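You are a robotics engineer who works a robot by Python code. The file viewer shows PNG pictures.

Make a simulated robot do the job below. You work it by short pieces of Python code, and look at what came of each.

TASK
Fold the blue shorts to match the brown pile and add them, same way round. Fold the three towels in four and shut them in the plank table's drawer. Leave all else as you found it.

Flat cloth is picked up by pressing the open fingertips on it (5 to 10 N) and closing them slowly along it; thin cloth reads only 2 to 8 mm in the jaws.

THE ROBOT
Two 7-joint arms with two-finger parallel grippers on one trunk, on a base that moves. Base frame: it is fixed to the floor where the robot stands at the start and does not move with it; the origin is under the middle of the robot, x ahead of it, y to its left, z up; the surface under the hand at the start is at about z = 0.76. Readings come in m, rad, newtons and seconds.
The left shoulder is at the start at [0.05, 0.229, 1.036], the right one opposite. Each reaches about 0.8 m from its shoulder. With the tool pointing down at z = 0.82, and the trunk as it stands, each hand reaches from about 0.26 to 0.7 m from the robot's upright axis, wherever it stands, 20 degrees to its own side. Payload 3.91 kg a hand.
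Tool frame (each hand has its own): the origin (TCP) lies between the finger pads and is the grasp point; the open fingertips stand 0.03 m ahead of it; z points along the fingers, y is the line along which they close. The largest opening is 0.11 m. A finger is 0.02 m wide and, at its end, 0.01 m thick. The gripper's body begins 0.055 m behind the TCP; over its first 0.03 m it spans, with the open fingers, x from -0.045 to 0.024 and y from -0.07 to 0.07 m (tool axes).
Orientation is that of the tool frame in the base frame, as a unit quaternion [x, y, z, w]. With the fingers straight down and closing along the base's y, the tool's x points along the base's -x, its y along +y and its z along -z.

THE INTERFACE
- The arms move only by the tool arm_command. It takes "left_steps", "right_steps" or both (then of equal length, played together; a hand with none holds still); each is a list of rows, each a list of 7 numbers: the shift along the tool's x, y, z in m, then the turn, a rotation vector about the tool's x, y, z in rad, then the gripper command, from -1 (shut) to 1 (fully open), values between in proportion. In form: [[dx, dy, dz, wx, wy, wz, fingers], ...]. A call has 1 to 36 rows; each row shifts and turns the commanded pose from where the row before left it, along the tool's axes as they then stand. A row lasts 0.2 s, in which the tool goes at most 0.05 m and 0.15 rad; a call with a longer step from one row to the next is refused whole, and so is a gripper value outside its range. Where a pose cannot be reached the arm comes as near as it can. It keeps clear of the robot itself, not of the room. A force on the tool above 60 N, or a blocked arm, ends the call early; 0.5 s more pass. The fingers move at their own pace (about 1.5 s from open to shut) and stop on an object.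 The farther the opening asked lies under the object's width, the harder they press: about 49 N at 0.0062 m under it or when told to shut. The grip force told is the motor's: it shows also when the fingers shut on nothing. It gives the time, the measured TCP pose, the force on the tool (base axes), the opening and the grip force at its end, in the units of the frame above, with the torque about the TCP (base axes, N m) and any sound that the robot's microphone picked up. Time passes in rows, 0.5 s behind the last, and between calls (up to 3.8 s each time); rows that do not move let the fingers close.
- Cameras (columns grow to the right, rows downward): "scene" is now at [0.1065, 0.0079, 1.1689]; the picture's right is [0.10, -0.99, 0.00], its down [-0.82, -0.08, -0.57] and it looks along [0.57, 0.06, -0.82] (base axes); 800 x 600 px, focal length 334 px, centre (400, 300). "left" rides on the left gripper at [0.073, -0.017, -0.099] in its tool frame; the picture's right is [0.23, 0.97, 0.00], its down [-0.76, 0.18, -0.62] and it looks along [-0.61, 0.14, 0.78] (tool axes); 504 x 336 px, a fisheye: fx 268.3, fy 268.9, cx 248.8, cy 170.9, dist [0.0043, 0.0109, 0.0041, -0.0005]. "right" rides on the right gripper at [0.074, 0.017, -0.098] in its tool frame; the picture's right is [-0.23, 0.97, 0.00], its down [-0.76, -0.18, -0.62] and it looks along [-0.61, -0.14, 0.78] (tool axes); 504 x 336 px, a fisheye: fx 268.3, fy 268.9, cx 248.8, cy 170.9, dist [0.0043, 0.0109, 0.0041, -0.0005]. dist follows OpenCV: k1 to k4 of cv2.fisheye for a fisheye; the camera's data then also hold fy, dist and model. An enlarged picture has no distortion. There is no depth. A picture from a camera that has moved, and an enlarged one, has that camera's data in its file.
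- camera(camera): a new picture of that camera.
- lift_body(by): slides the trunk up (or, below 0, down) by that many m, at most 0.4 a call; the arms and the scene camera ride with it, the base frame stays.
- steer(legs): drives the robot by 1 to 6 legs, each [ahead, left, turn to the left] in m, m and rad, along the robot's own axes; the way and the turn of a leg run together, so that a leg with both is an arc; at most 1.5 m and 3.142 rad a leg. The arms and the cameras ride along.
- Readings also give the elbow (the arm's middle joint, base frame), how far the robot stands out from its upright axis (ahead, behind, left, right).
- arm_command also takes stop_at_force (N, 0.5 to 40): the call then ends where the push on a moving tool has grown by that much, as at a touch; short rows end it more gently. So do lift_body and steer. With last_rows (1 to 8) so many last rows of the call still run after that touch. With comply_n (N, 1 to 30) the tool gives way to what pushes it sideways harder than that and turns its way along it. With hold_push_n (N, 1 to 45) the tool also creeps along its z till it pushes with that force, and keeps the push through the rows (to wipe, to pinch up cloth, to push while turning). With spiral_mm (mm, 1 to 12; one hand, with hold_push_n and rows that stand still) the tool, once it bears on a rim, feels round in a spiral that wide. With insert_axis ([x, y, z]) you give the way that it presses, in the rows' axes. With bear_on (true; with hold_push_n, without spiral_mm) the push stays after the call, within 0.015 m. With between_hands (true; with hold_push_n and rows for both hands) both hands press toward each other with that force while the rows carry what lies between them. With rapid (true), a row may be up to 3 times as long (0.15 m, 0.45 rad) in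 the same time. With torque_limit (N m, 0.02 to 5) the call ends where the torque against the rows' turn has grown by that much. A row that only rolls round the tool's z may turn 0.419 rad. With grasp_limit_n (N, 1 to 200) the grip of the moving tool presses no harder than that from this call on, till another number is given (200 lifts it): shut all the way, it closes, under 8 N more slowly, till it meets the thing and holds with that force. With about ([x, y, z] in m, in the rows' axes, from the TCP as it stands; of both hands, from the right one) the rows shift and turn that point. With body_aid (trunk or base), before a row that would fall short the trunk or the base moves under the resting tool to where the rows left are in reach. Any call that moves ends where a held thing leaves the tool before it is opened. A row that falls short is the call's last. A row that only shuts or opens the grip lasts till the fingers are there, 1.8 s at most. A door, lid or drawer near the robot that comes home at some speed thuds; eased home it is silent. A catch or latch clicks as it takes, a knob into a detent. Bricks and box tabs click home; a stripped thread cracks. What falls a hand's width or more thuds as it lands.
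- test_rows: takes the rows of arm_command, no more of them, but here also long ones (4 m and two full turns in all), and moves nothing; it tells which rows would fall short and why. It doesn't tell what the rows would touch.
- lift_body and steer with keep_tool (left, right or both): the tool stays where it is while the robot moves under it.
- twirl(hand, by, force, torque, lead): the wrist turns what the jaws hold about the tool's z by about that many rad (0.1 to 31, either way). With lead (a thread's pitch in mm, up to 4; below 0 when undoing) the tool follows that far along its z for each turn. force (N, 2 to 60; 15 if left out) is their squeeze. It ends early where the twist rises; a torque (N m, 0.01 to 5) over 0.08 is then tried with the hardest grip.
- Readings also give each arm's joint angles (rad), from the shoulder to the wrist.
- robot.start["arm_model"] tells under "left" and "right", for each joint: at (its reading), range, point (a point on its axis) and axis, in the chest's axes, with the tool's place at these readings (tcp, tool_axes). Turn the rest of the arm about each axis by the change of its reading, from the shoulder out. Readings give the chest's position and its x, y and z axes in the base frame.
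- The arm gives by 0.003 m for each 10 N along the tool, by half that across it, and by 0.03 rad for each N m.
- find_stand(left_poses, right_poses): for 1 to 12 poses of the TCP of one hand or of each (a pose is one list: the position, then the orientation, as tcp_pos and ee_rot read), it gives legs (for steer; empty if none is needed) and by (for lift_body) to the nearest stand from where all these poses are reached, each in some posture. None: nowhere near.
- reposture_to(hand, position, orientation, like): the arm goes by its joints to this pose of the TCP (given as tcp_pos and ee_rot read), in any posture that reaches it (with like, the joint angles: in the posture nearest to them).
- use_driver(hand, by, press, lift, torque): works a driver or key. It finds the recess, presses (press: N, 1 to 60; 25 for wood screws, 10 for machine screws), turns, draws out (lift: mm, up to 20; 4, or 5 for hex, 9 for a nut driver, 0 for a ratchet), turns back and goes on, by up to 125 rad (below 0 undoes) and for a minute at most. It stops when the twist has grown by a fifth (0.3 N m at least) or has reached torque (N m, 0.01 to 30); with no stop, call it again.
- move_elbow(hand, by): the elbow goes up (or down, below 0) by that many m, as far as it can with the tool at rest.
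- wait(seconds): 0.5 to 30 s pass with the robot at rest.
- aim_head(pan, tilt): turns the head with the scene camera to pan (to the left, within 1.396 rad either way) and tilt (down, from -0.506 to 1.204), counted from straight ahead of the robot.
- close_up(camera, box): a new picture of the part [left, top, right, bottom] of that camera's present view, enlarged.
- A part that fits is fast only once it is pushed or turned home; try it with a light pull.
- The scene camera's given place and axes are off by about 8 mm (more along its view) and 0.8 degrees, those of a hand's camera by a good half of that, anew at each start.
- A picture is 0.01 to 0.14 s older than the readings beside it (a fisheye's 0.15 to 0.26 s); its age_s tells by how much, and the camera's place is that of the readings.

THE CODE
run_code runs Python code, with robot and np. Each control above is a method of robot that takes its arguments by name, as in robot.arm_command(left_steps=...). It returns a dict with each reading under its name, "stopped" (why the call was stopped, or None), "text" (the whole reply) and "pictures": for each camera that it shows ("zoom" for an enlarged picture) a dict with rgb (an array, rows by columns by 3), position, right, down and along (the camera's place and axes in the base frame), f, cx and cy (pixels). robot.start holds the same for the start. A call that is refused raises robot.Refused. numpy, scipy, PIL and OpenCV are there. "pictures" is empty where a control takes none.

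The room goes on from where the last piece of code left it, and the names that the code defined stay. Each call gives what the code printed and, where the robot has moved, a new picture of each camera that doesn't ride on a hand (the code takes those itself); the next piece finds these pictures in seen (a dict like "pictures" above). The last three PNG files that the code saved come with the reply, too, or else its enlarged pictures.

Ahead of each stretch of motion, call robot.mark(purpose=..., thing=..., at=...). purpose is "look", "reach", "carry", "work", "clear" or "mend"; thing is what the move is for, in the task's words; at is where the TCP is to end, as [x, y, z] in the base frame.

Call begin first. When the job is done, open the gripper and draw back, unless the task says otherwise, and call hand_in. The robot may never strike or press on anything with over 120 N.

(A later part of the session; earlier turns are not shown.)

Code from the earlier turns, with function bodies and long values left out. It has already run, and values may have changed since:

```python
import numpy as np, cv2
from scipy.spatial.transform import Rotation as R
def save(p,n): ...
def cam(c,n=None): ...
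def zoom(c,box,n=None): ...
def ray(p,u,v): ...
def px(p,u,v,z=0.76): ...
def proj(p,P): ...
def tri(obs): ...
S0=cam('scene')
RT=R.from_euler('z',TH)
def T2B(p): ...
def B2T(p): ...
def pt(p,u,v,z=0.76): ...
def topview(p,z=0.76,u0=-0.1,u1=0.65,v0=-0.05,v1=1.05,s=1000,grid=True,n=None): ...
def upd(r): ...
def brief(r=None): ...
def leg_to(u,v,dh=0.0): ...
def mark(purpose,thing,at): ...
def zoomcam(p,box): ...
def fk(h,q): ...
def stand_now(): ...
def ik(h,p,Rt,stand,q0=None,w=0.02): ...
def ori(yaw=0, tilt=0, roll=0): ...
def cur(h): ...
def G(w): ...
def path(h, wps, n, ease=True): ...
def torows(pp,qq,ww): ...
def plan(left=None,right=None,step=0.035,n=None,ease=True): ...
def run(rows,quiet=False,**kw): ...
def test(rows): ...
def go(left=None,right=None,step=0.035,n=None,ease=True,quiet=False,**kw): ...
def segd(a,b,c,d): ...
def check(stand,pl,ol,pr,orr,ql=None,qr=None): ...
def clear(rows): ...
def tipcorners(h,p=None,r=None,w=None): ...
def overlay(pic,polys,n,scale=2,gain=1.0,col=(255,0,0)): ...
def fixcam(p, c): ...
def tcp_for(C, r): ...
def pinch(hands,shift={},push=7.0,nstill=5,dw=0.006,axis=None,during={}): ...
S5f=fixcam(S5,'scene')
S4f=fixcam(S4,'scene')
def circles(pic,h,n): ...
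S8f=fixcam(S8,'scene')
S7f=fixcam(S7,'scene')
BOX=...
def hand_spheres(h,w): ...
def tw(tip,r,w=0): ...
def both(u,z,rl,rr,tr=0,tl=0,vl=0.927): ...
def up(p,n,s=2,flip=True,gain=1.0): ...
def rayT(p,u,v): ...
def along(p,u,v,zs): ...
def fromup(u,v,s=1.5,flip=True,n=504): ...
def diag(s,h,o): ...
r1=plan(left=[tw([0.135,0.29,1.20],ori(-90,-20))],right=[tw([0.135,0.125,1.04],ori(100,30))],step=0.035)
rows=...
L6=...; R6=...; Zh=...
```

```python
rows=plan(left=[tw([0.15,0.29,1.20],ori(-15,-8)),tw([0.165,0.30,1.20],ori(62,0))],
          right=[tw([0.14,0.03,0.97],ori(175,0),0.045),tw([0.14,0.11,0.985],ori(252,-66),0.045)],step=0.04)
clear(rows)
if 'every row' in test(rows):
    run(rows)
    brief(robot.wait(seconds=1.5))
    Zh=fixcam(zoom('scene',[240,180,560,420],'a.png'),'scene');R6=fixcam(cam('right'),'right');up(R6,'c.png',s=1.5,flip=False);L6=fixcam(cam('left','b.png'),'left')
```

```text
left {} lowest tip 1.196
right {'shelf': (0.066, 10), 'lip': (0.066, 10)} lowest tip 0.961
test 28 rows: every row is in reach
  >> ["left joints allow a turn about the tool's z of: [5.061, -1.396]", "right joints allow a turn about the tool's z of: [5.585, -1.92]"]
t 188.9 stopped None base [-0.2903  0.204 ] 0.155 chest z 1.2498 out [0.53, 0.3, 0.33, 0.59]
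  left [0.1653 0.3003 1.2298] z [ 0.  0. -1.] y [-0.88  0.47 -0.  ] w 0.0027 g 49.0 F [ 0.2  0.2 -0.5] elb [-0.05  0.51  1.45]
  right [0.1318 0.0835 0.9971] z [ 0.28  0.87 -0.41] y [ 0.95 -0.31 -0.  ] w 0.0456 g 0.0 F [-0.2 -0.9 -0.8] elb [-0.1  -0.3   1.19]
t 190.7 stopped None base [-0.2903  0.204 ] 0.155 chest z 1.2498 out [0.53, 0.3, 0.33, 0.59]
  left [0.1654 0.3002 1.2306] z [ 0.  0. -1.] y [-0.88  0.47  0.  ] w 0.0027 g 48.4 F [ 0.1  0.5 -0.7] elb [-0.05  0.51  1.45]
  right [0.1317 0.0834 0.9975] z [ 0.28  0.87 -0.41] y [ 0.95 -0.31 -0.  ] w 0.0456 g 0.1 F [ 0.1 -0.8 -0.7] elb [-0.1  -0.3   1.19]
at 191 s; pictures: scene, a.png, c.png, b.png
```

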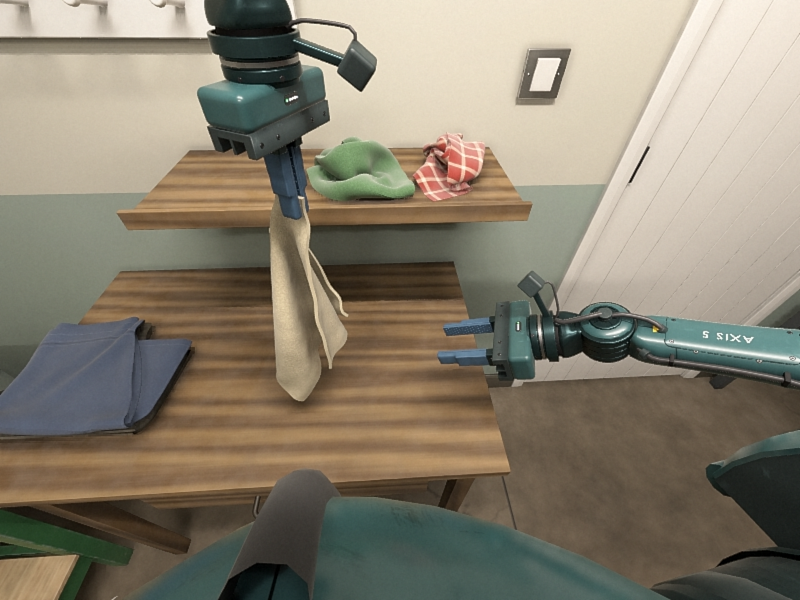

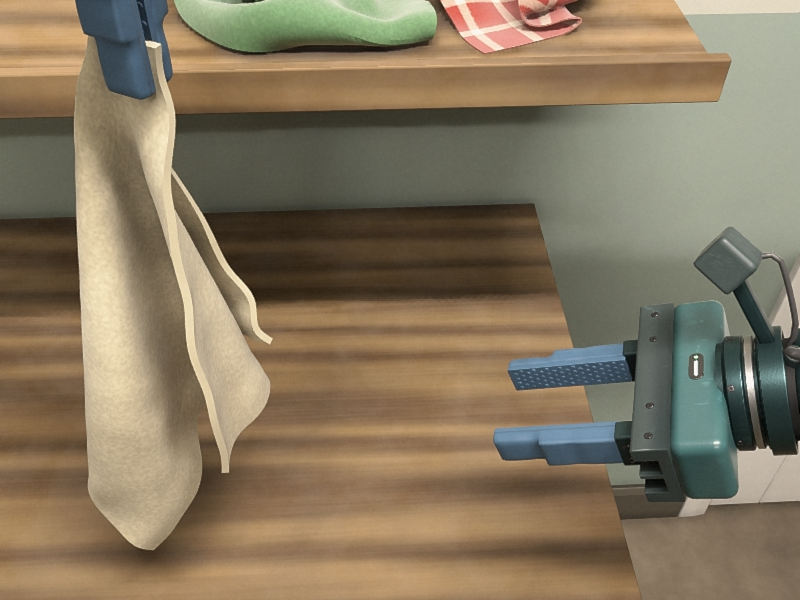

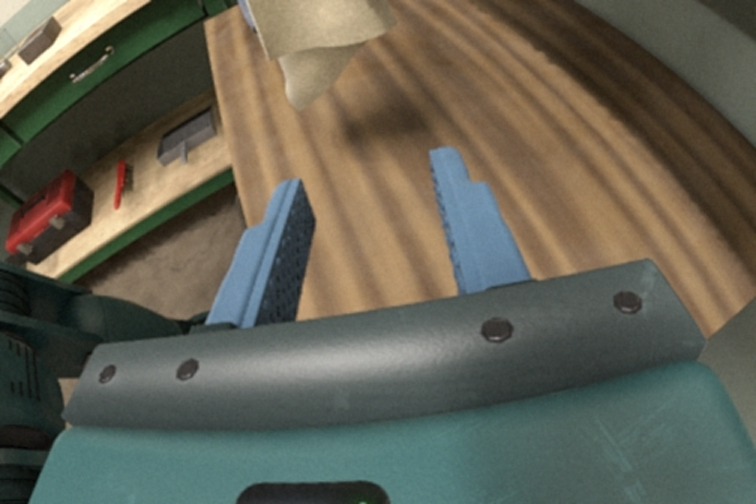

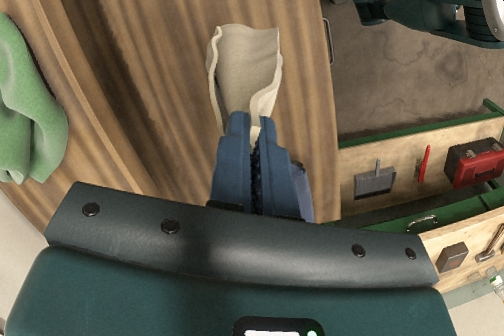

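```python
Zh=fixcam(zoom('scene',[280,260,414,405],'a.png'),'scene');zl=fixcam(zoom('left',[190,0,310,120]),'left');up(zl,'b.png',s=1.5,flip=False)
zr=fixcam(zoom('right',[150,0,290,100]),'right');up(zr,'c.png',s=1.5,flip=False)
Zh0=fixcam(zoomcam(cam('scene'),[240,180,560,420]),'scene')
for n,o in dict(A=[(Zh0,270,342),(L6,218,26)],D=[(Zh0,226,472),(L6,278,28),(R6,268/1.5,58/1.5)]).items():
    X,e=tri(o);print(n,B2T(X),e)
```

```text
A [0.1962 0.2663 0.9842] [0.0012, 0.0012]
D [0.1231 0.2946 0.9437] [0.0009, 0.0011, 0.0006]
at 191 s; pictures: a.png, b.png, c.png
```

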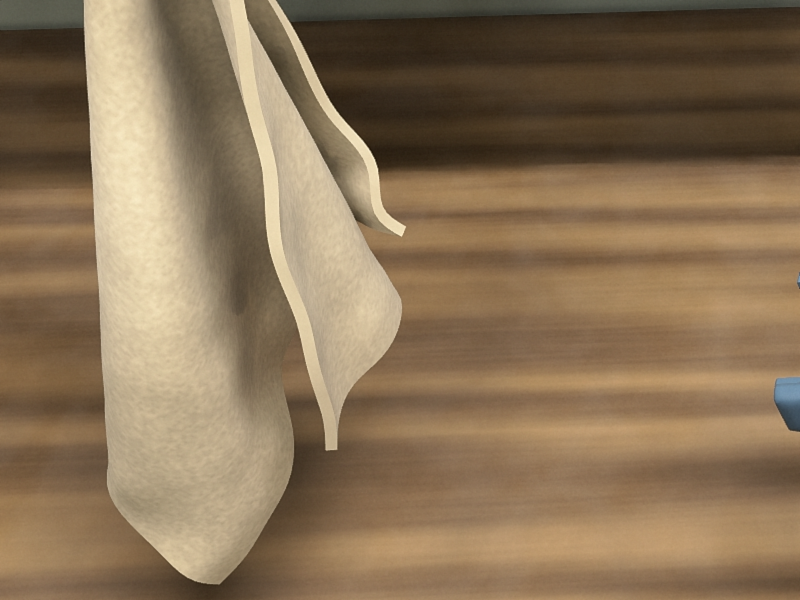

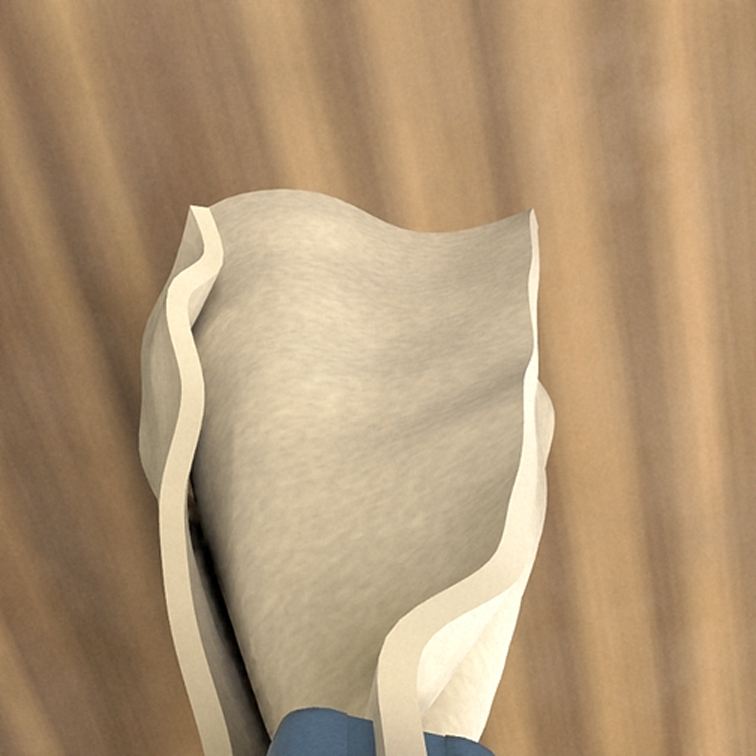

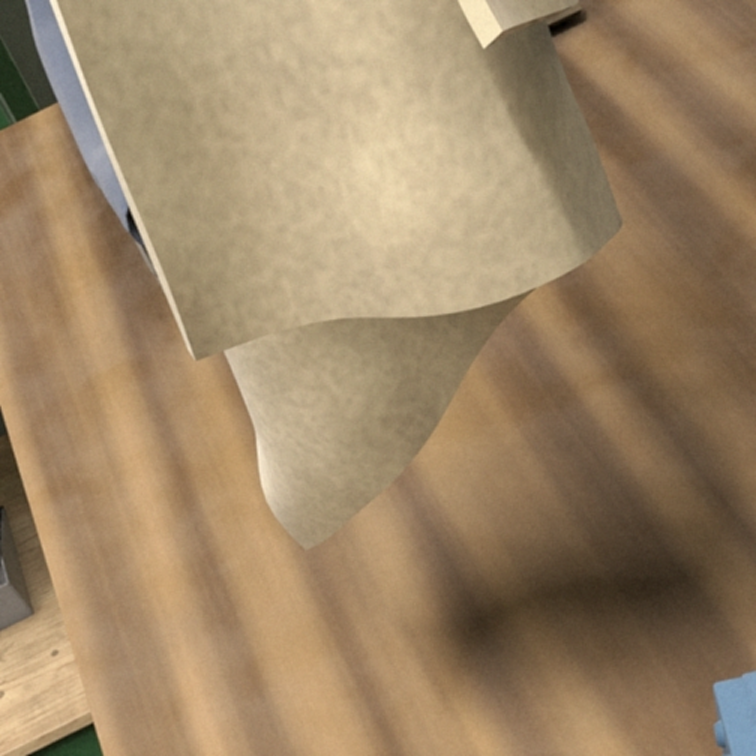

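```python
X,e=tri([(Zh,404,231),(zl,198/1.5,206/1.5),(zr,492/1.5,42/1.5)]);A=B2T(X);print(A,e)
X,e=tri([(Zh,402,305),(zr,622/1.5,222/1.5)]);print('roll',B2T(X),e)
oR=ori(250,-70); f=oR.apply([0,0,1])
tip=A+0.016*np.array([0.0,0.15,0.98])+0.023*f; print(tip,f)
rows=plan(right=[tw(tip-0.045*f,oR,0.036)],step=0.03);clear(rows)
if 'every row' in test(rows):
    run(rows)
    Zh=fixcam(zoom('scene',[280,260,414,405],'a.png'),'scene');zr=fixcam(zoom('right',[170,0,350,180]),'right');up(zr,'c.png',s=1.5,flip=False);zl=fixcam(zoom('left',[170,0,310,140]),'left');up(zl,'b.png',s=1.5,flip=False)
```

```text
[0.1973 0.2664 0.9853] [0.0011, 0.0015, 0.0013]
roll [0.2157 0.2765 0.9303] [0.0088, 0.0088]
[0.2047 0.2891 0.9931] [ 0.3214  0.883  -0.342 ]
right {'shelf': (0.094, 4), 'lip': (0.094, 4)} lowest tip 0.980
test 5 rows: every row is in reach
  >> ["right joints allow a turn about the tool's z of: [6.283, -2.618]"]
t 192.8 stopped None base [-0.2903  0.204 ] 0.155 chest z 1.2487 out [0.53, 0.3, 0.33, 0.52]
  left [0.1655 0.3    1.2306] z [ 0.  0. -1.] y [-0.88  0.47  0.  ] w 0.0027 g 49.0 F [-0.1  0.2 -0.4] elb [-0.05  0.51  1.45]
  right [0.1805 0.2233 1.0182] z [ 0.32  0.88 -0.34] y [ 0.94 -0.34  0.  ] w 0.0355 g 0.1 F [-0.1 -1.  -1. ] elb [ 0.03 -0.2   1.21]
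at 193 s; pictures: scene, a.png, c.png, b.png
```

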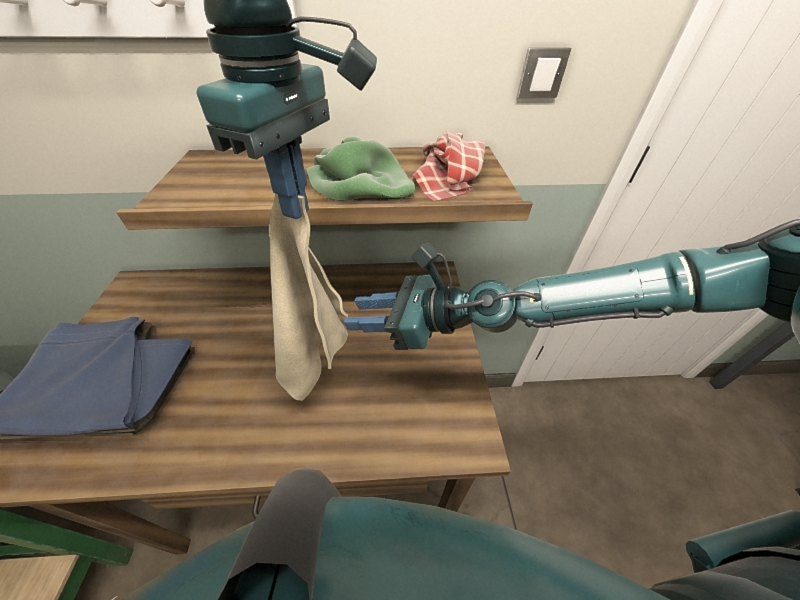

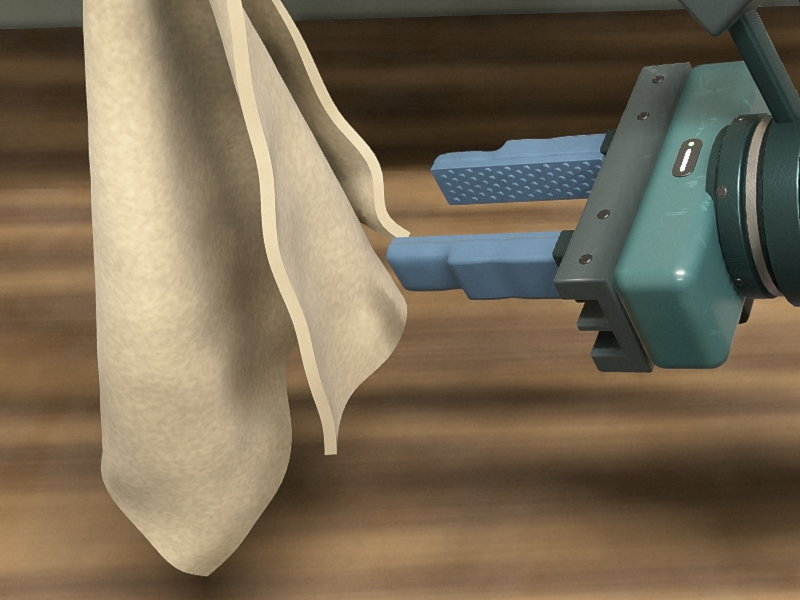

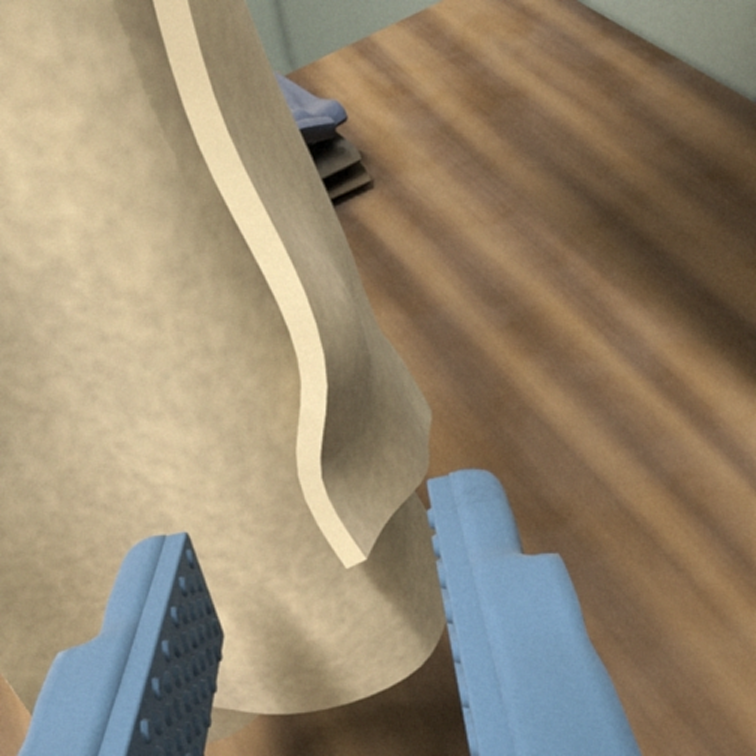

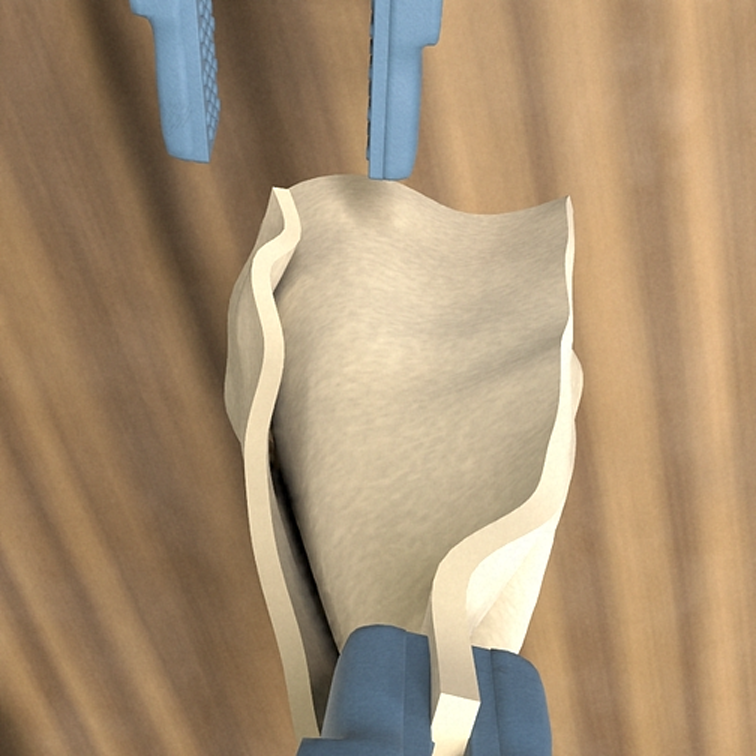

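```python
rows=plan(right=[tw(tip+[0.003,-0.002,0],oR,0.033)],step=0.015)
rows['right_steps']+=[[0,0,0,0,0,0,-1]]
run(rows)
Zh=fixcam(zoom('scene',[280,260,414,405],'a.png'),'scene');zr=fixcam(zoom('right',[170,0,350,180]),'right');up(zr,'c.png',s=1.5,flip=False);zl=fixcam(zoom('left',[170,0,310,140]),'left');up(zl,'b.png',s=1.5,flip=False)
```

```text
>> ["right joints allow a turn about the tool's z of: [6.283, -2.793]"]
t 195.1 stopped None base [-0.2903  0.204 ] 0.155 chest z 1.2488 out [0.53, 0.3, 0.33, 0.49]
  left [0.1655 0.3003 1.2306] z [ 0.  0. -1.] y [-0.88  0.47  0.  ] w 0.0027 g 48.8 F [ 0.3  0.4 -0.4] elb [-0.05  0.51  1.45]
  right [0.1979 0.2609 1.0034] z [ 0.32  0.88 -0.34] y [ 0.94 -0.34  0.  ] w 0.0021 g 48.7 F [-0.2 -0.7 -1.2] elb [ 0.05 -0.17  1.2 ]
at 197 s; pictures: scene, a.png, c.png, b.png
```

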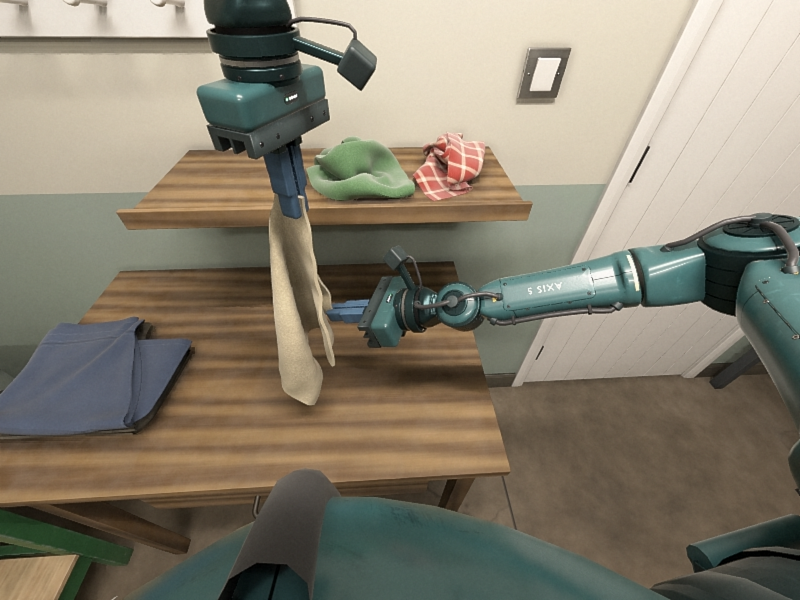

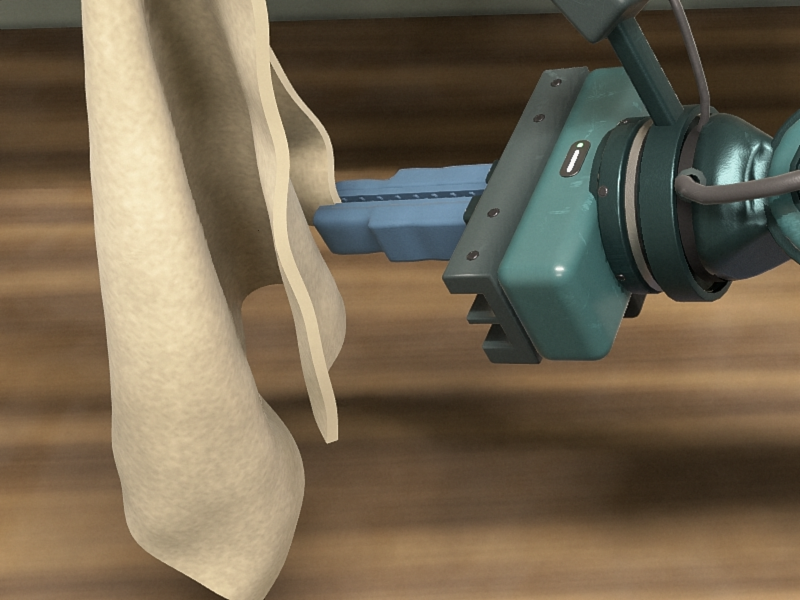

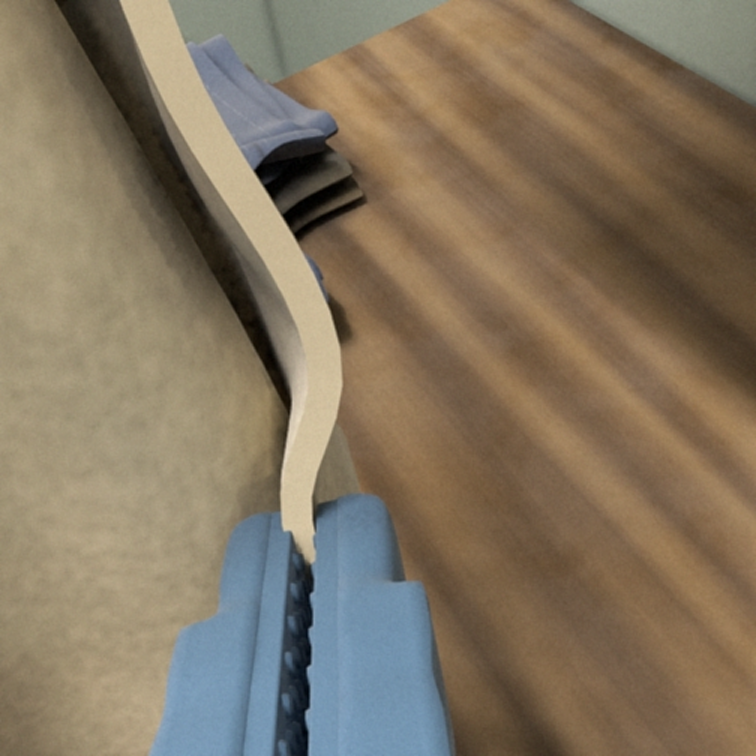

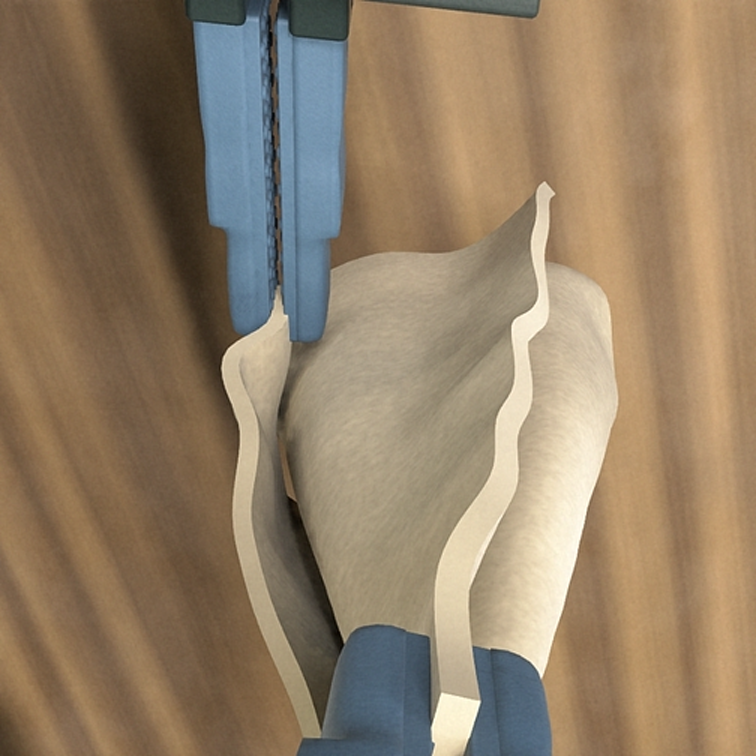

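```python
mark('work','cream towel, spread between hands',[0.15,0.12,1.11])
rows=plan(left=[tw([0.16,0.33,1.16],ori(-20,0)),tw([0.15,0.355,1.085],ori(-90,0))],
          right=[tw([0.18,0.19,1.01],ori(260,-40)),tw([0.15,0.115,1.095],ori(270,0))],step=0.04)
clear(rows)
if 'every row' in test(rows):
    run(rows)
    Zh=fixcam(zoom('scene',[250,230,530,440],'a.png'),'scene');R6=fixcam(cam('right','c.png'),'right');L6=fixcam(cam('left','b.png'),'left')
```

```text
left {'shelf': (0.126, 22), 'lip': (0.117, 22)} lowest tip 1.085
right {'shelf': (0.079, 5), 'lip': (0.079, 5)} lowest tip 0.984
test 23 rows: every row is in reach
  >> ["left joints allow a turn about the tool's z of: [2.443, -3.84]", "right joints allow a turn about the tool's z of: [3.491, -2.618]"]
t 202.2 stopped None base [-0.2903  0.204 ] 0.155 chest z 1.2482 out [0.52, 0.3, 0.41, 0.44]
  left [0.1494 0.3546 1.1147] z [ 0.  0. -1.] y [ 1. -0.  0.] w 0.0027 g 48.9 F [ 0.3  0.  -0.4] elb [-0.03  0.59  1.34]
  right [0.1502 0.1143 1.1242] z [ 0.  0. -1.] y [ 1. -0.  0.] w 0.0021 g 48.4 F [ 0.   0.  -0.7] elb [ 0.01 -0.13  1.43]
at 204 s; pictures: scene, a.png, c.png, b.png
```

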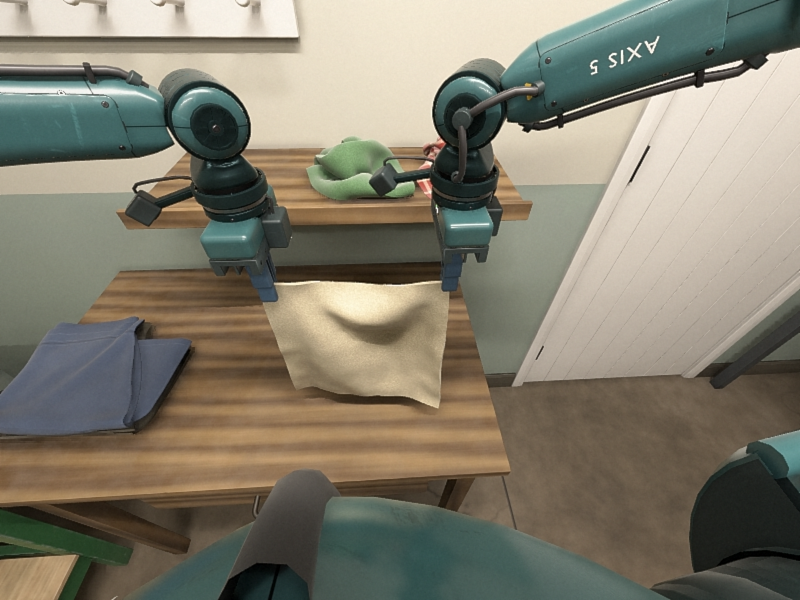

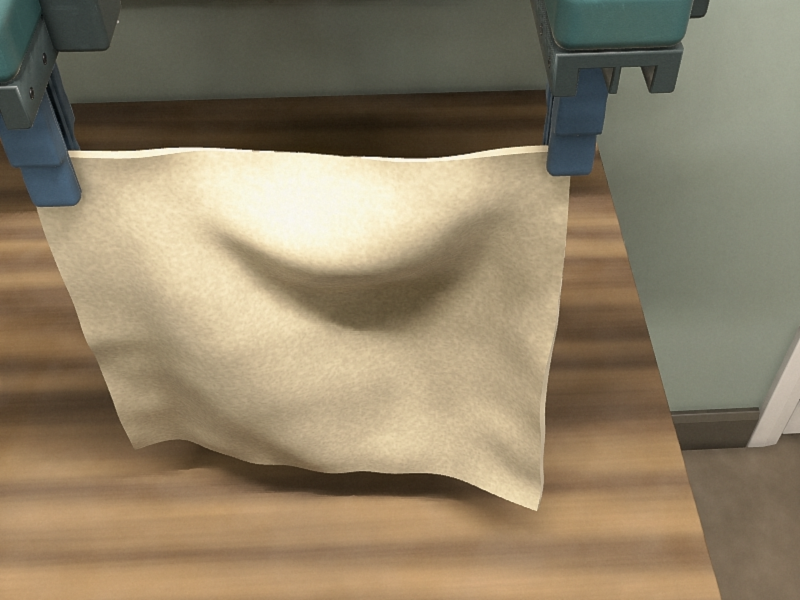

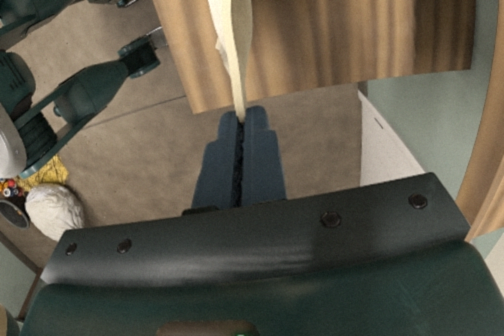

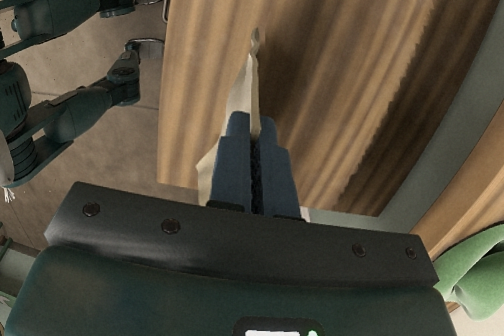

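```python
for n,o in dict(BL=[(Zh,134,448),(L6,255,29)],BR=[(Zh,538,511),(L6,196,165)]).items():
    X,e=tri(o);print(n,B2T(X),e)
def atu(p,u,v,U):
    o,d=rayT(p,u,v); return o+d*(U-o[0])/d[0]
print(atu(Zh,134,448,0.15),atu(Zh,538,511,0.15),atu(Zh,330,472,0.15),atu(Zh,70,153,0.15),atu(Zh,546,148,0.15),atu(Zh,40,207,0.15),atu(Zh,569,178,0.15))
```

```text
BL [0.1523 0.3736 0.844 ] [0.0005, 0.0005]
BR [0.1033 0.1161 0.8287] [0.0001, 0.0001]
[0.15   0.3719 0.8484] [0.15   0.1011 0.7347] [0.15   0.2495 0.8062] [0.15   0.3473 1.1029] [0.15   0.1297 1.0964] [0.15   0.37   1.0691] [0.15   0.1166 1.0763]
at 204 s; pictures: none, as the robot has not moved
```

```python
mark('work','cream towel, first fold',[0.08,0.235,0.81])
vL,vR,dz=0.359,0.111,0.011
def bw(u,z,roll=0,yl=-90,yr=-90): return tw([u,vL,z],ori(yl,0,roll)),tw([u,vR,z+dz],ori(yr,0,roll))
def bplan(W,**k): return plan(left=[w[0] for w in W],right=[w[1] for w in W],**k)
rows=bplan([bw(0.085,1.035),bw(0.095,1.005),bw(0.15,0.965),bw(0.21,0.90)],step=0.018)
clear(rows)
if 'every row' in test(rows):
    run(rows)
    Zh=fixcam(zoom('scene',[250,290,530,500],'a.png'),'scene');R6=fixcam(cam('right','c.png'),'right');L6=fixcam(cam('left','b.png'),'left')
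```

```text
left {'shelf': (0.047, 14), 'lip': (0.045, 14)} lowest tip 0.900
right {'shelf': (0.05, 14), 'lip': (0.046, 14)} lowest tip 0.911
test 15 rows: every row is in reach
  >> ["left joints allow a turn about the tool's z of: [2.269, -3.84]", "right joints allow a turn about the tool's z of: [3.491, -2.443]"]
t 207.3 stopped None base [-0.2903  0.204 ] 0.155 chest z 1.2476 out [0.58, 0.3, 0.37, 0.44]
  left [0.2096 0.3583 0.9296] z [-0.   -0.01 -1.  ] y [ 1.  0. -0.] w 0.0027 g 49.3 F [ 0.2  0.3 -0.4] elb [0.01 0.55 1.23]
  right [0.2096 0.1112 0.9418] z [-0.01 -0.   -1.  ] y [ 1.    0.   -0.01] w 0.0021 g 49.0 F [-0.6 -0.2 -0.2] elb [ 0.08 -0.11  1.28]
at 208 s; pictures: scene, a.png, c.png, b.png
```

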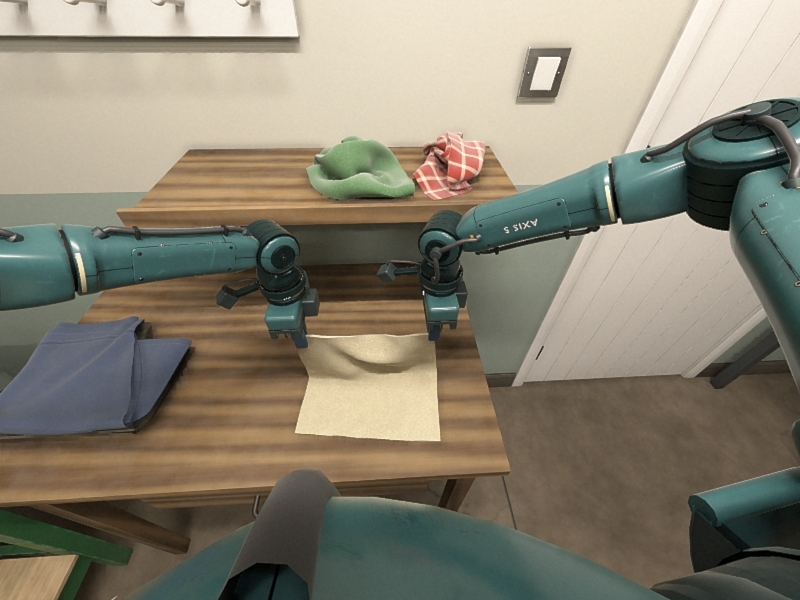

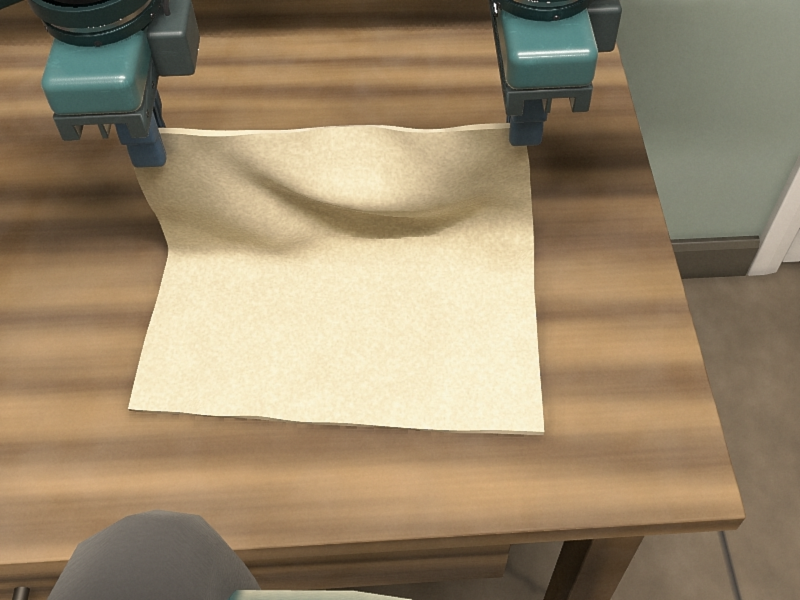

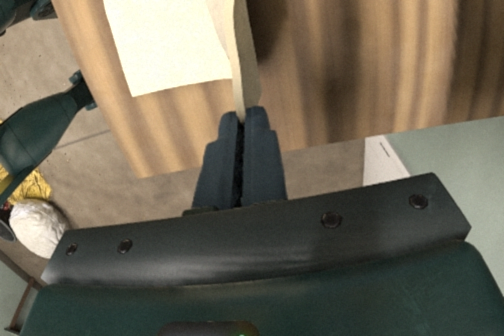

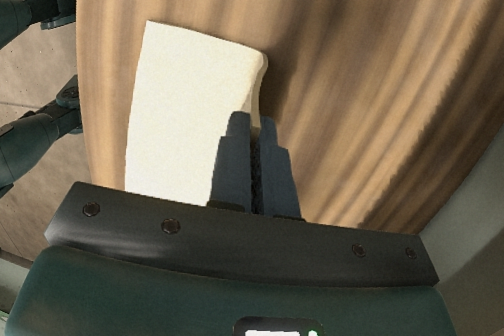

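```python
cL=pt(L6,147,20,0.768);cR=pt(R6,131,97,0.768);print(cL,cR,pt(Zh,129,408,0.768),pt(Zh,544,432,0.768))
print(tri([(Zh,129,408),(L6,147,20)]),tri([(Zh,544,432),(R6,131,97)]))
cL=(cL+pt(Zh,129,408,0.768))/2;cR=(cR+pt(Zh,544,432,0.768))/2
def fin(du,z,roll): 
    a=np.radians(-roll)
    return tw([cL[0]+0.024+du,cL[1]-0.015,z],ori(-90,0,roll)),tw([cR[0]+0.024+du-0.011*np.sin(a),cR[1]+0.003,z+0.011*np.cos(a)],ori(-90,0,roll))
for rl in(-50,-42,-34):
    rows=bplan([fin(0.085,0.865,-12),fin(0.04,0.825,-28),fin(0.002,0.79,rl)],step=0.02)
    if 'every row' in test(rows): break
clear(rows)
run(rows)
Zh=fixcam(zoom('scene',[250,290,530,500],'a.png'),'scene');R6=fixcam(cam('right','c.png'),'right');L6=fixcam(cam('left','b.png'),'left')
```

```text
[0.1012 0.3841 0.768 ] [0.0664 0.1001 0.768 ] [0.0996 0.3839 0.768 ] [0.0691 0.1114 0.768 ]
(array([0.5617, 0.0033, 0.7664]), [0.0003, 0.0003]) (array([ 0.4325, -0.244 ,  0.7722]), [0.0053, 0.0053])
test 15 rows: right hand would fall short: row 12, 13, 14, 15 (row 12: joint 3, 5 at its end (1 is at the shoulder); short by 0.008 m and 0.052 rad; another posture of the arm reaches the last pose; with body_aid the robot looks for a place from which the rows are in reach)
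test 13 rows: right hand would fall short: row 12, 13 (row 12: joint 3, 5 at its end (1 is at the shoulder); short by 0.006 m and 0.017 rad; another posture of the arm reaches the last pose; with body_aid the robot looks for a place from which the rows are in reach)
test 12 rows: every row is in reach
left {'shelf': (0.053, 0), 'table': (0.066, 11), 'lip': (0.052, 0)} lowest tip 0.784
right {'shelf': (0.061, 0), 'table': (0.075, 11), 'lip': (0.058, 0)} lowest tip 0.794
  >> ["left joints allow a turn about the tool's z of: [3.665, -4.189]", "right joints allow a turn about the tool's z of: [2.094, -3.84]"]
t 211.4 stopped None base [-0.2903  0.204 ] 0.155 chest z 1.2486 out [0.45, 0.3, 0.42, 0.42]
  left [0.1093 0.3689 0.8156] z [ 0.56  0.01 -0.83] y [ 0.83 -0.    0.56] w 0.0027 g 49.3 F [ 0.3  0.1 -0.2] elb [-0.04  0.61  1.15]
  right [0.0703 0.1093 0.8229] z [ 0.56  0.   -0.83] y [ 0.83 -0.    0.56] w 0.0021 g 49.2 F [ 0.8 -0.4  0.4] elb [ 0.08 -0.09  1.17]
at 211 s; pictures: scene, a.png, c.png, b.png
```

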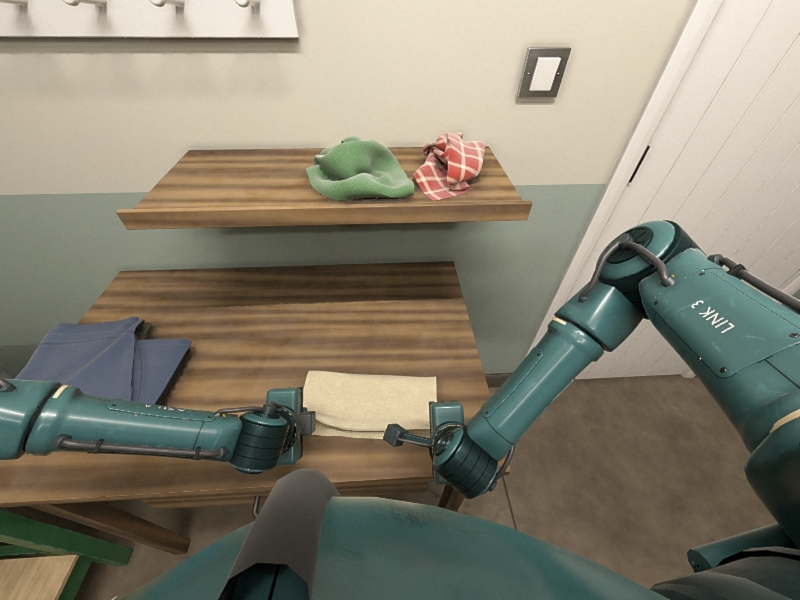

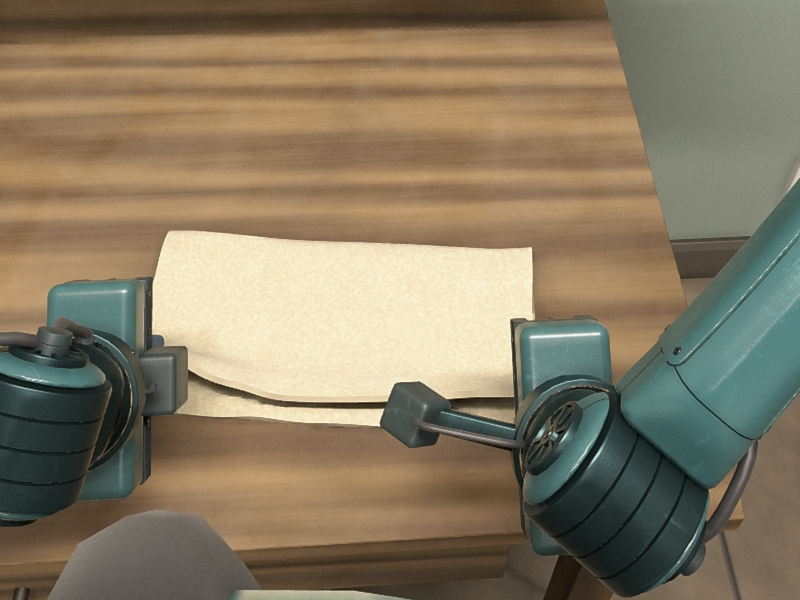

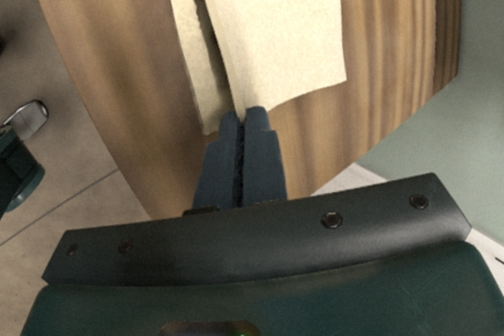

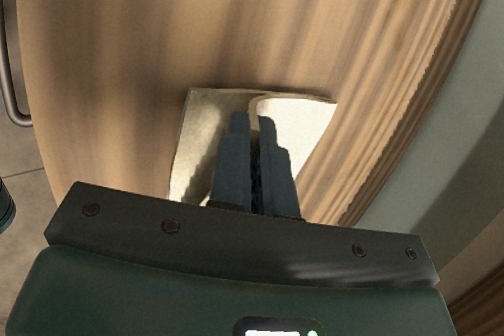

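```python
pl,rl=cur('left');pr,rr_=cur('right')
zl_=rl.apply([0,0,1])
r1=plan(left=[(pl+[-0.013,0,-0.002],rl,0)],right=[(pr+[-0.011,0,-0.004],rr_,0)],n=2)
r1['left_steps']+=[[0,0,0,0,0,0,G(0.024)]];r1['right_steps']+=[[0,0,0,0,0,0,G(0.024)]]
if 'every row' in test(r1):
    run(r1,quiet=True)
    mark('clear','cream towel, first fold',[0.05,0.42,0.90])
    pl,rl=cur('left');pr,rr_=cur('right')
    r2=plan(left=[(pl+[-0.025,0.008,0.018],rl,0.03),([0.06,0.45,0.90],ori(-70,0,-15),0.05)],right=[(pr+[-0.02,-0.012,0.016],rr_,0.03),([0.08,0.03,0.90],ori(-100,0,-10),0.05)],step=0.02)
    clear(r2)
    if 'every row' in test(r2): run(r2)
    Zh=fixcam(zoom('scene',[250,310,510,505],'a.png'),'scene');L7=fixcam(cam('left','b.png'),'left')
    topview(Zh,z=0.772,u0=0.0,u1=0.3,v0=0.03,v1=0.45,s=2000,n='c.png')
for n,o in dict(hL=[(S5f,358,497),(S8f,171,428),(S7f,229,409),(S0 and fixcam(S0,'scene'),361,284)],hR=[(S5f,436,497),(S8f,242,439),(S7f,289,431),(fixcam(S0,'scene'),419,307)],hL0=[(S5f,357,473),(S8f,181,407),(S7f,238,393)],hR0=[(S5f,437,473),(S8f,252,419),(S7f,300,413)],
  dBL=[(S5f,229,484),(fixcam(S0,'scene'),284,251),(S4f,316,429)],dBR=[(S8f,382,447),(S7f,418,463),(fixcam(S0,'scene'),528,352)]).items():
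    X,e=tri(o);print(n,B2T(X),e)
```

```text
test 3 rows: every row is in reach
  >> ["left joints allow a turn about the tool's z of: [3.665, -4.189]", "right joints allow a turn about the tool's z of: [2.094, -3.84]"]
left {'table': (0.072, 0)} lowest tip 0.783
right {'table': (0.083, 0)} lowest tip 0.788
test 10 rows: every row is in reach
  >> ["left joints allow a turn about the tool's z of: [3.316, -4.189]", "right joints allow a turn about the tool's z of: [2.967, -3.316]"]
t 215.0 stopped None base [-0.2903  0.204 ] 0.155 chest z 1.2472 out [0.43, 0.3, 0.51, 0.54]
  left [0.0595 0.4498 0.9004] z [ 0.24  0.09 -0.97] y [0.91 0.33 0.26] w 0.0488 g 0.2 F [ 0.6  0.  -0.1] elb [-0.09  0.68  1.22]
  right [0.08   0.03   0.8995] z [ 0.17 -0.03 -0.98] y [ 0.97 -0.17  0.17] w 0.0504 g 0.1 F [0.5 0.2 0.1] elb [ 0.01 -0.23  1.23]
hL [-0.0158  0.4551  0.6816] [0.002, 0.0014, 0.0007, 0.0012]
hR [-0.0146  0.3417  0.6786] [0.0025, 0.0016, 0.0017, 0.0035]
hL0 [0.0157 0.4588 0.6832] [0.002, 0.0006, 0.0021]
hR0 [0.0161 0.3398 0.6812] [0.0021, 0.0019, 0.001]
dBL [0.0165 0.6664 0.638 ] [0.0034, 0.0043, 0.0014]
dBR [0.0195 0.1352 0.6268] [0.0014, 0.0018, 0.0004]
at 215 s; pictures: scene, a.png, b.png, c.png
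```

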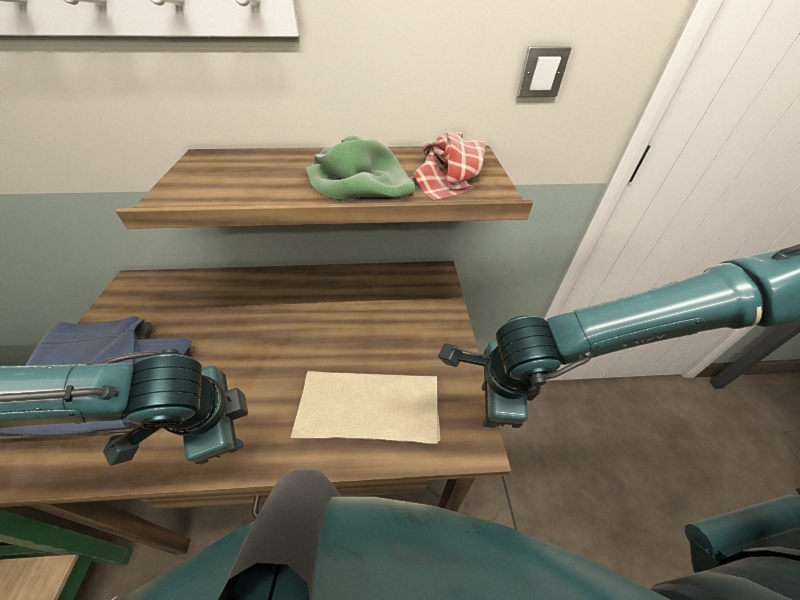

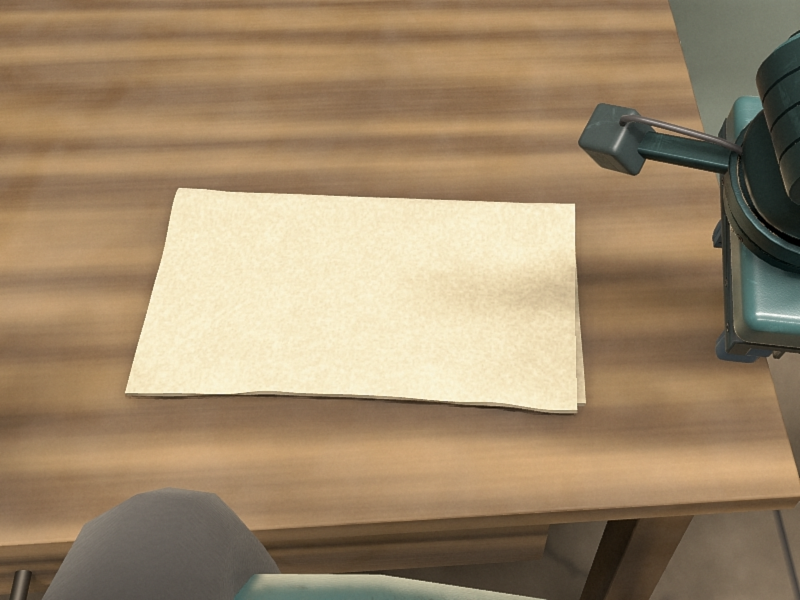

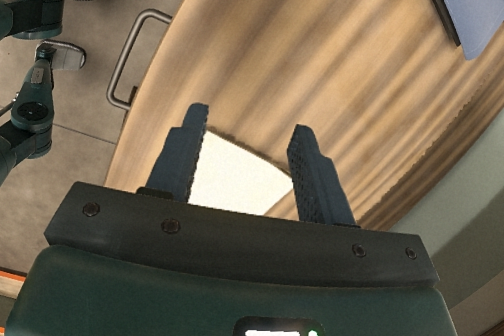

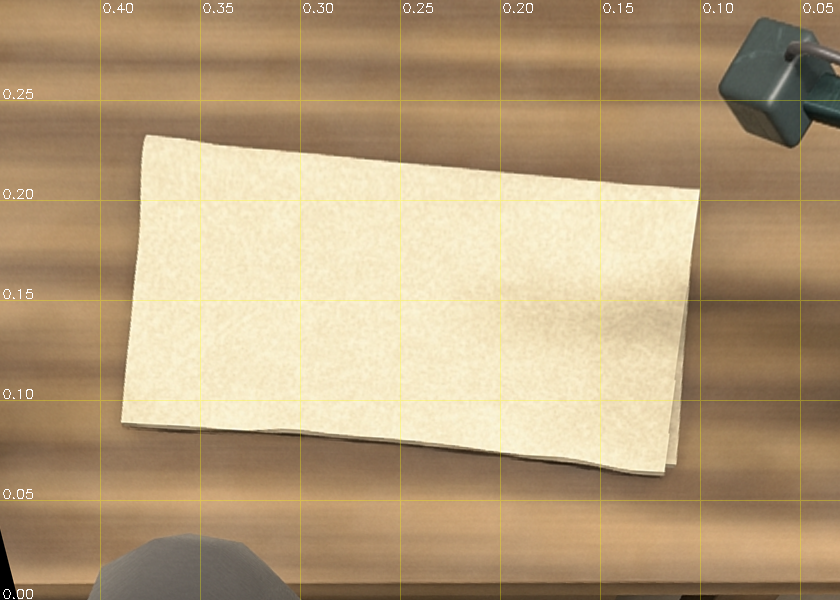

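```python
def handcam(h,p,r):
    ref=cam(h); p0,r0=cur(h); Rb0=RT*r0; Rb=RT*r; q={k:v for k,v in ref.items() if k!='rgb'}
    q['position']=T2B(p)+Rb.apply(Rb0.inv().apply(ref['position']-T2B(p0)))
    for k in('right','down','along'): q[k]=Rb.apply(Rb0.inv().apply(ref[k]))
    return fixcam(q,h)
La=handcam('left',np.array([0.1352,0.2798,1.2271]),ori(-90,-20))
Ra=handcam('right',np.array([0.1345,0.1083,1.1301]),ori(100,0))
Rb_=handcam('right',np.array([0.1491,0.1139,1.21]),ori(122,0))
Lb=handcam('left',np.array([0.1494,0.3546,1.1147]),ori(-90,0))
b=np.array([-0.2903,0.204,0]);Rz=R.from_euler('z',-0.155)
for n,o in dict(pelvis=[(La,50,100),(Ra,458,112)],ankleL=[(La,130,128),(Ra,365,97)],ankleR=[(La,130,52),(Ra,365,15)],toeL=[(La,163,110),(Ra,328,55)],band=[(La,30,100),(Ra,490,155)],kneeL=[(La,55,155),(Ra,440,160)]).items():
    X,e=tri(o);print(n,Rz.apply(B2T(X)-b),e)
for n,(p,u,v) in dict(pelvis=(La,52,100),band=(La,32,100),thighL=(La,60,128),thighL2=(La,90,124)).items():
    print(n,[Rz.apply(x-b).round(2) for x in along(p,u,v,[0.5,0.63,0.73,0.85])])
cam('right','a.png');
```

```text
pelvis [0.0416 0.0143 0.8536] [0.0042, 0.0042]
ankleL [ 0.2423 -0.0431  0.8672] [0.0032, 0.0032]
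ankleR [-1.0696  0.439  -2.481 ] [0.0407, 0.0407]
toeL [ 0.2433 -0.0385  0.6235] [0.0015, 0.0015]
band [0.0718 0.0199 0.9717] [0.0163, 0.0163]
kneeL [ 0.2017 -0.0436  1.0385] [0.0122, 0.0122]
pelvis [array([-0.21, -0.01,  0.5 ]), array([-0.12,  0.  ,  0.63]), array([-0.04,  0.01,  0.73]), array([0.05, 0.01, 0.85])]
band [array([-0.31, -0.  ,  0.5 ]), array([-0.2 ,  0.01,  0.63]), array([-0.11,  0.01,  0.73]), array([-0.01,  0.02,  0.85])]
thighL [array([-0.18, -0.11,  0.5 ]), array([-0.09, -0.09,  0.63]), array([-0.02, -0.07,  0.73]), array([ 0.07, -0.05,  0.85])]
thighL2 [array([-0.05, -0.1 ,  0.5 ]), array([ 0.02, -0.08,  0.63]), array([ 0.08, -0.06,  0.73]), array([ 0.14, -0.04,  0.85])]
at 215 s; pictures: a.png
```

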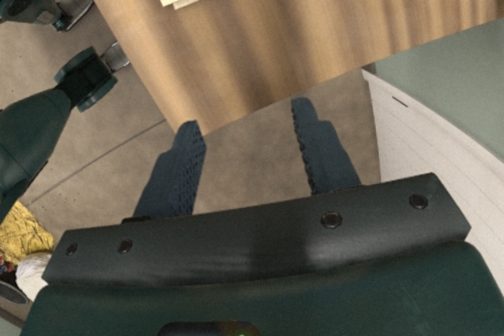

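```python
def ori2(yaw,roll,tilt): return ori(yaw,0,roll)*R.from_euler('y',-tilt,degrees=True)
BOX['drawerfront']=([0.017,0.13,0.625],[0.04,0.67,0.735]); BOX['table']=([0.005,-0.008,0.728],[0.61,0.967,0.763])
mark('reach','drawer handle',[-0.028,0.405,0.692])
brief(robot.steer(legs=[leg_to(-0.38,0.17,0.0)]))
oD=ori2(-90,-48,22); f=oD.apply([0,0,1]); print(f,oD.apply([0,1,0]))
H=np.array([-0.0152,0.40,0.680])
pre=H-0.04*f
rows=plan(left=[tw([-0.06,0.41,0.79],ori2(-88,-35,12),0.04),tw(pre,oD,0.03)],step=0.03);clear(rows)
t=test(rows)
r2=plan(left=[tw([-0.06,0.41,0.79],ori2(-88,-35,12),0.04),tw(pre,oD,0.03),tw(H+0.013*f,oD,0.03),tw(H+0.013*f+[-0.21,0,0],oD,0.03)],step=0.03);clear(r2);test(r2)
```

```text
t 216.4 stopped None base [-0.3808  0.1718] 0.002 chest z 1.2471 out [0.43, 0.3, 0.51, 0.54]
  left [0.0034 0.3583 0.9003] z [ 0.25  0.05 -0.97] y [0.95 0.19 0.26] w 0.0488 g 0.0 F [0.5 0.2 0.4] elb [-0.1   0.61  1.22]
  right [-0.0404 -0.0594  0.9001] z [ 0.17 -0.05 -0.98] y [ 0.93 -0.31  0.17] w 0.0504 g 0.1 F [-0.  -0.4 -0.2] elb [-0.15 -0.3   1.23]
[ 0.689  -0.3746 -0.6204] [0.6691 0.     0.7431]
left {'table': (0.068, 8), 'drawerfront': (0.093, 8)} lowest tip 0.684
test 9 rows: every row is in reach
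left {'table': (0.027, 10), 'drawerfront': (0.045, 10)} lowest tip 0.651
test 18 rows: every row is in reach
at 216 s; pictures: scene
```

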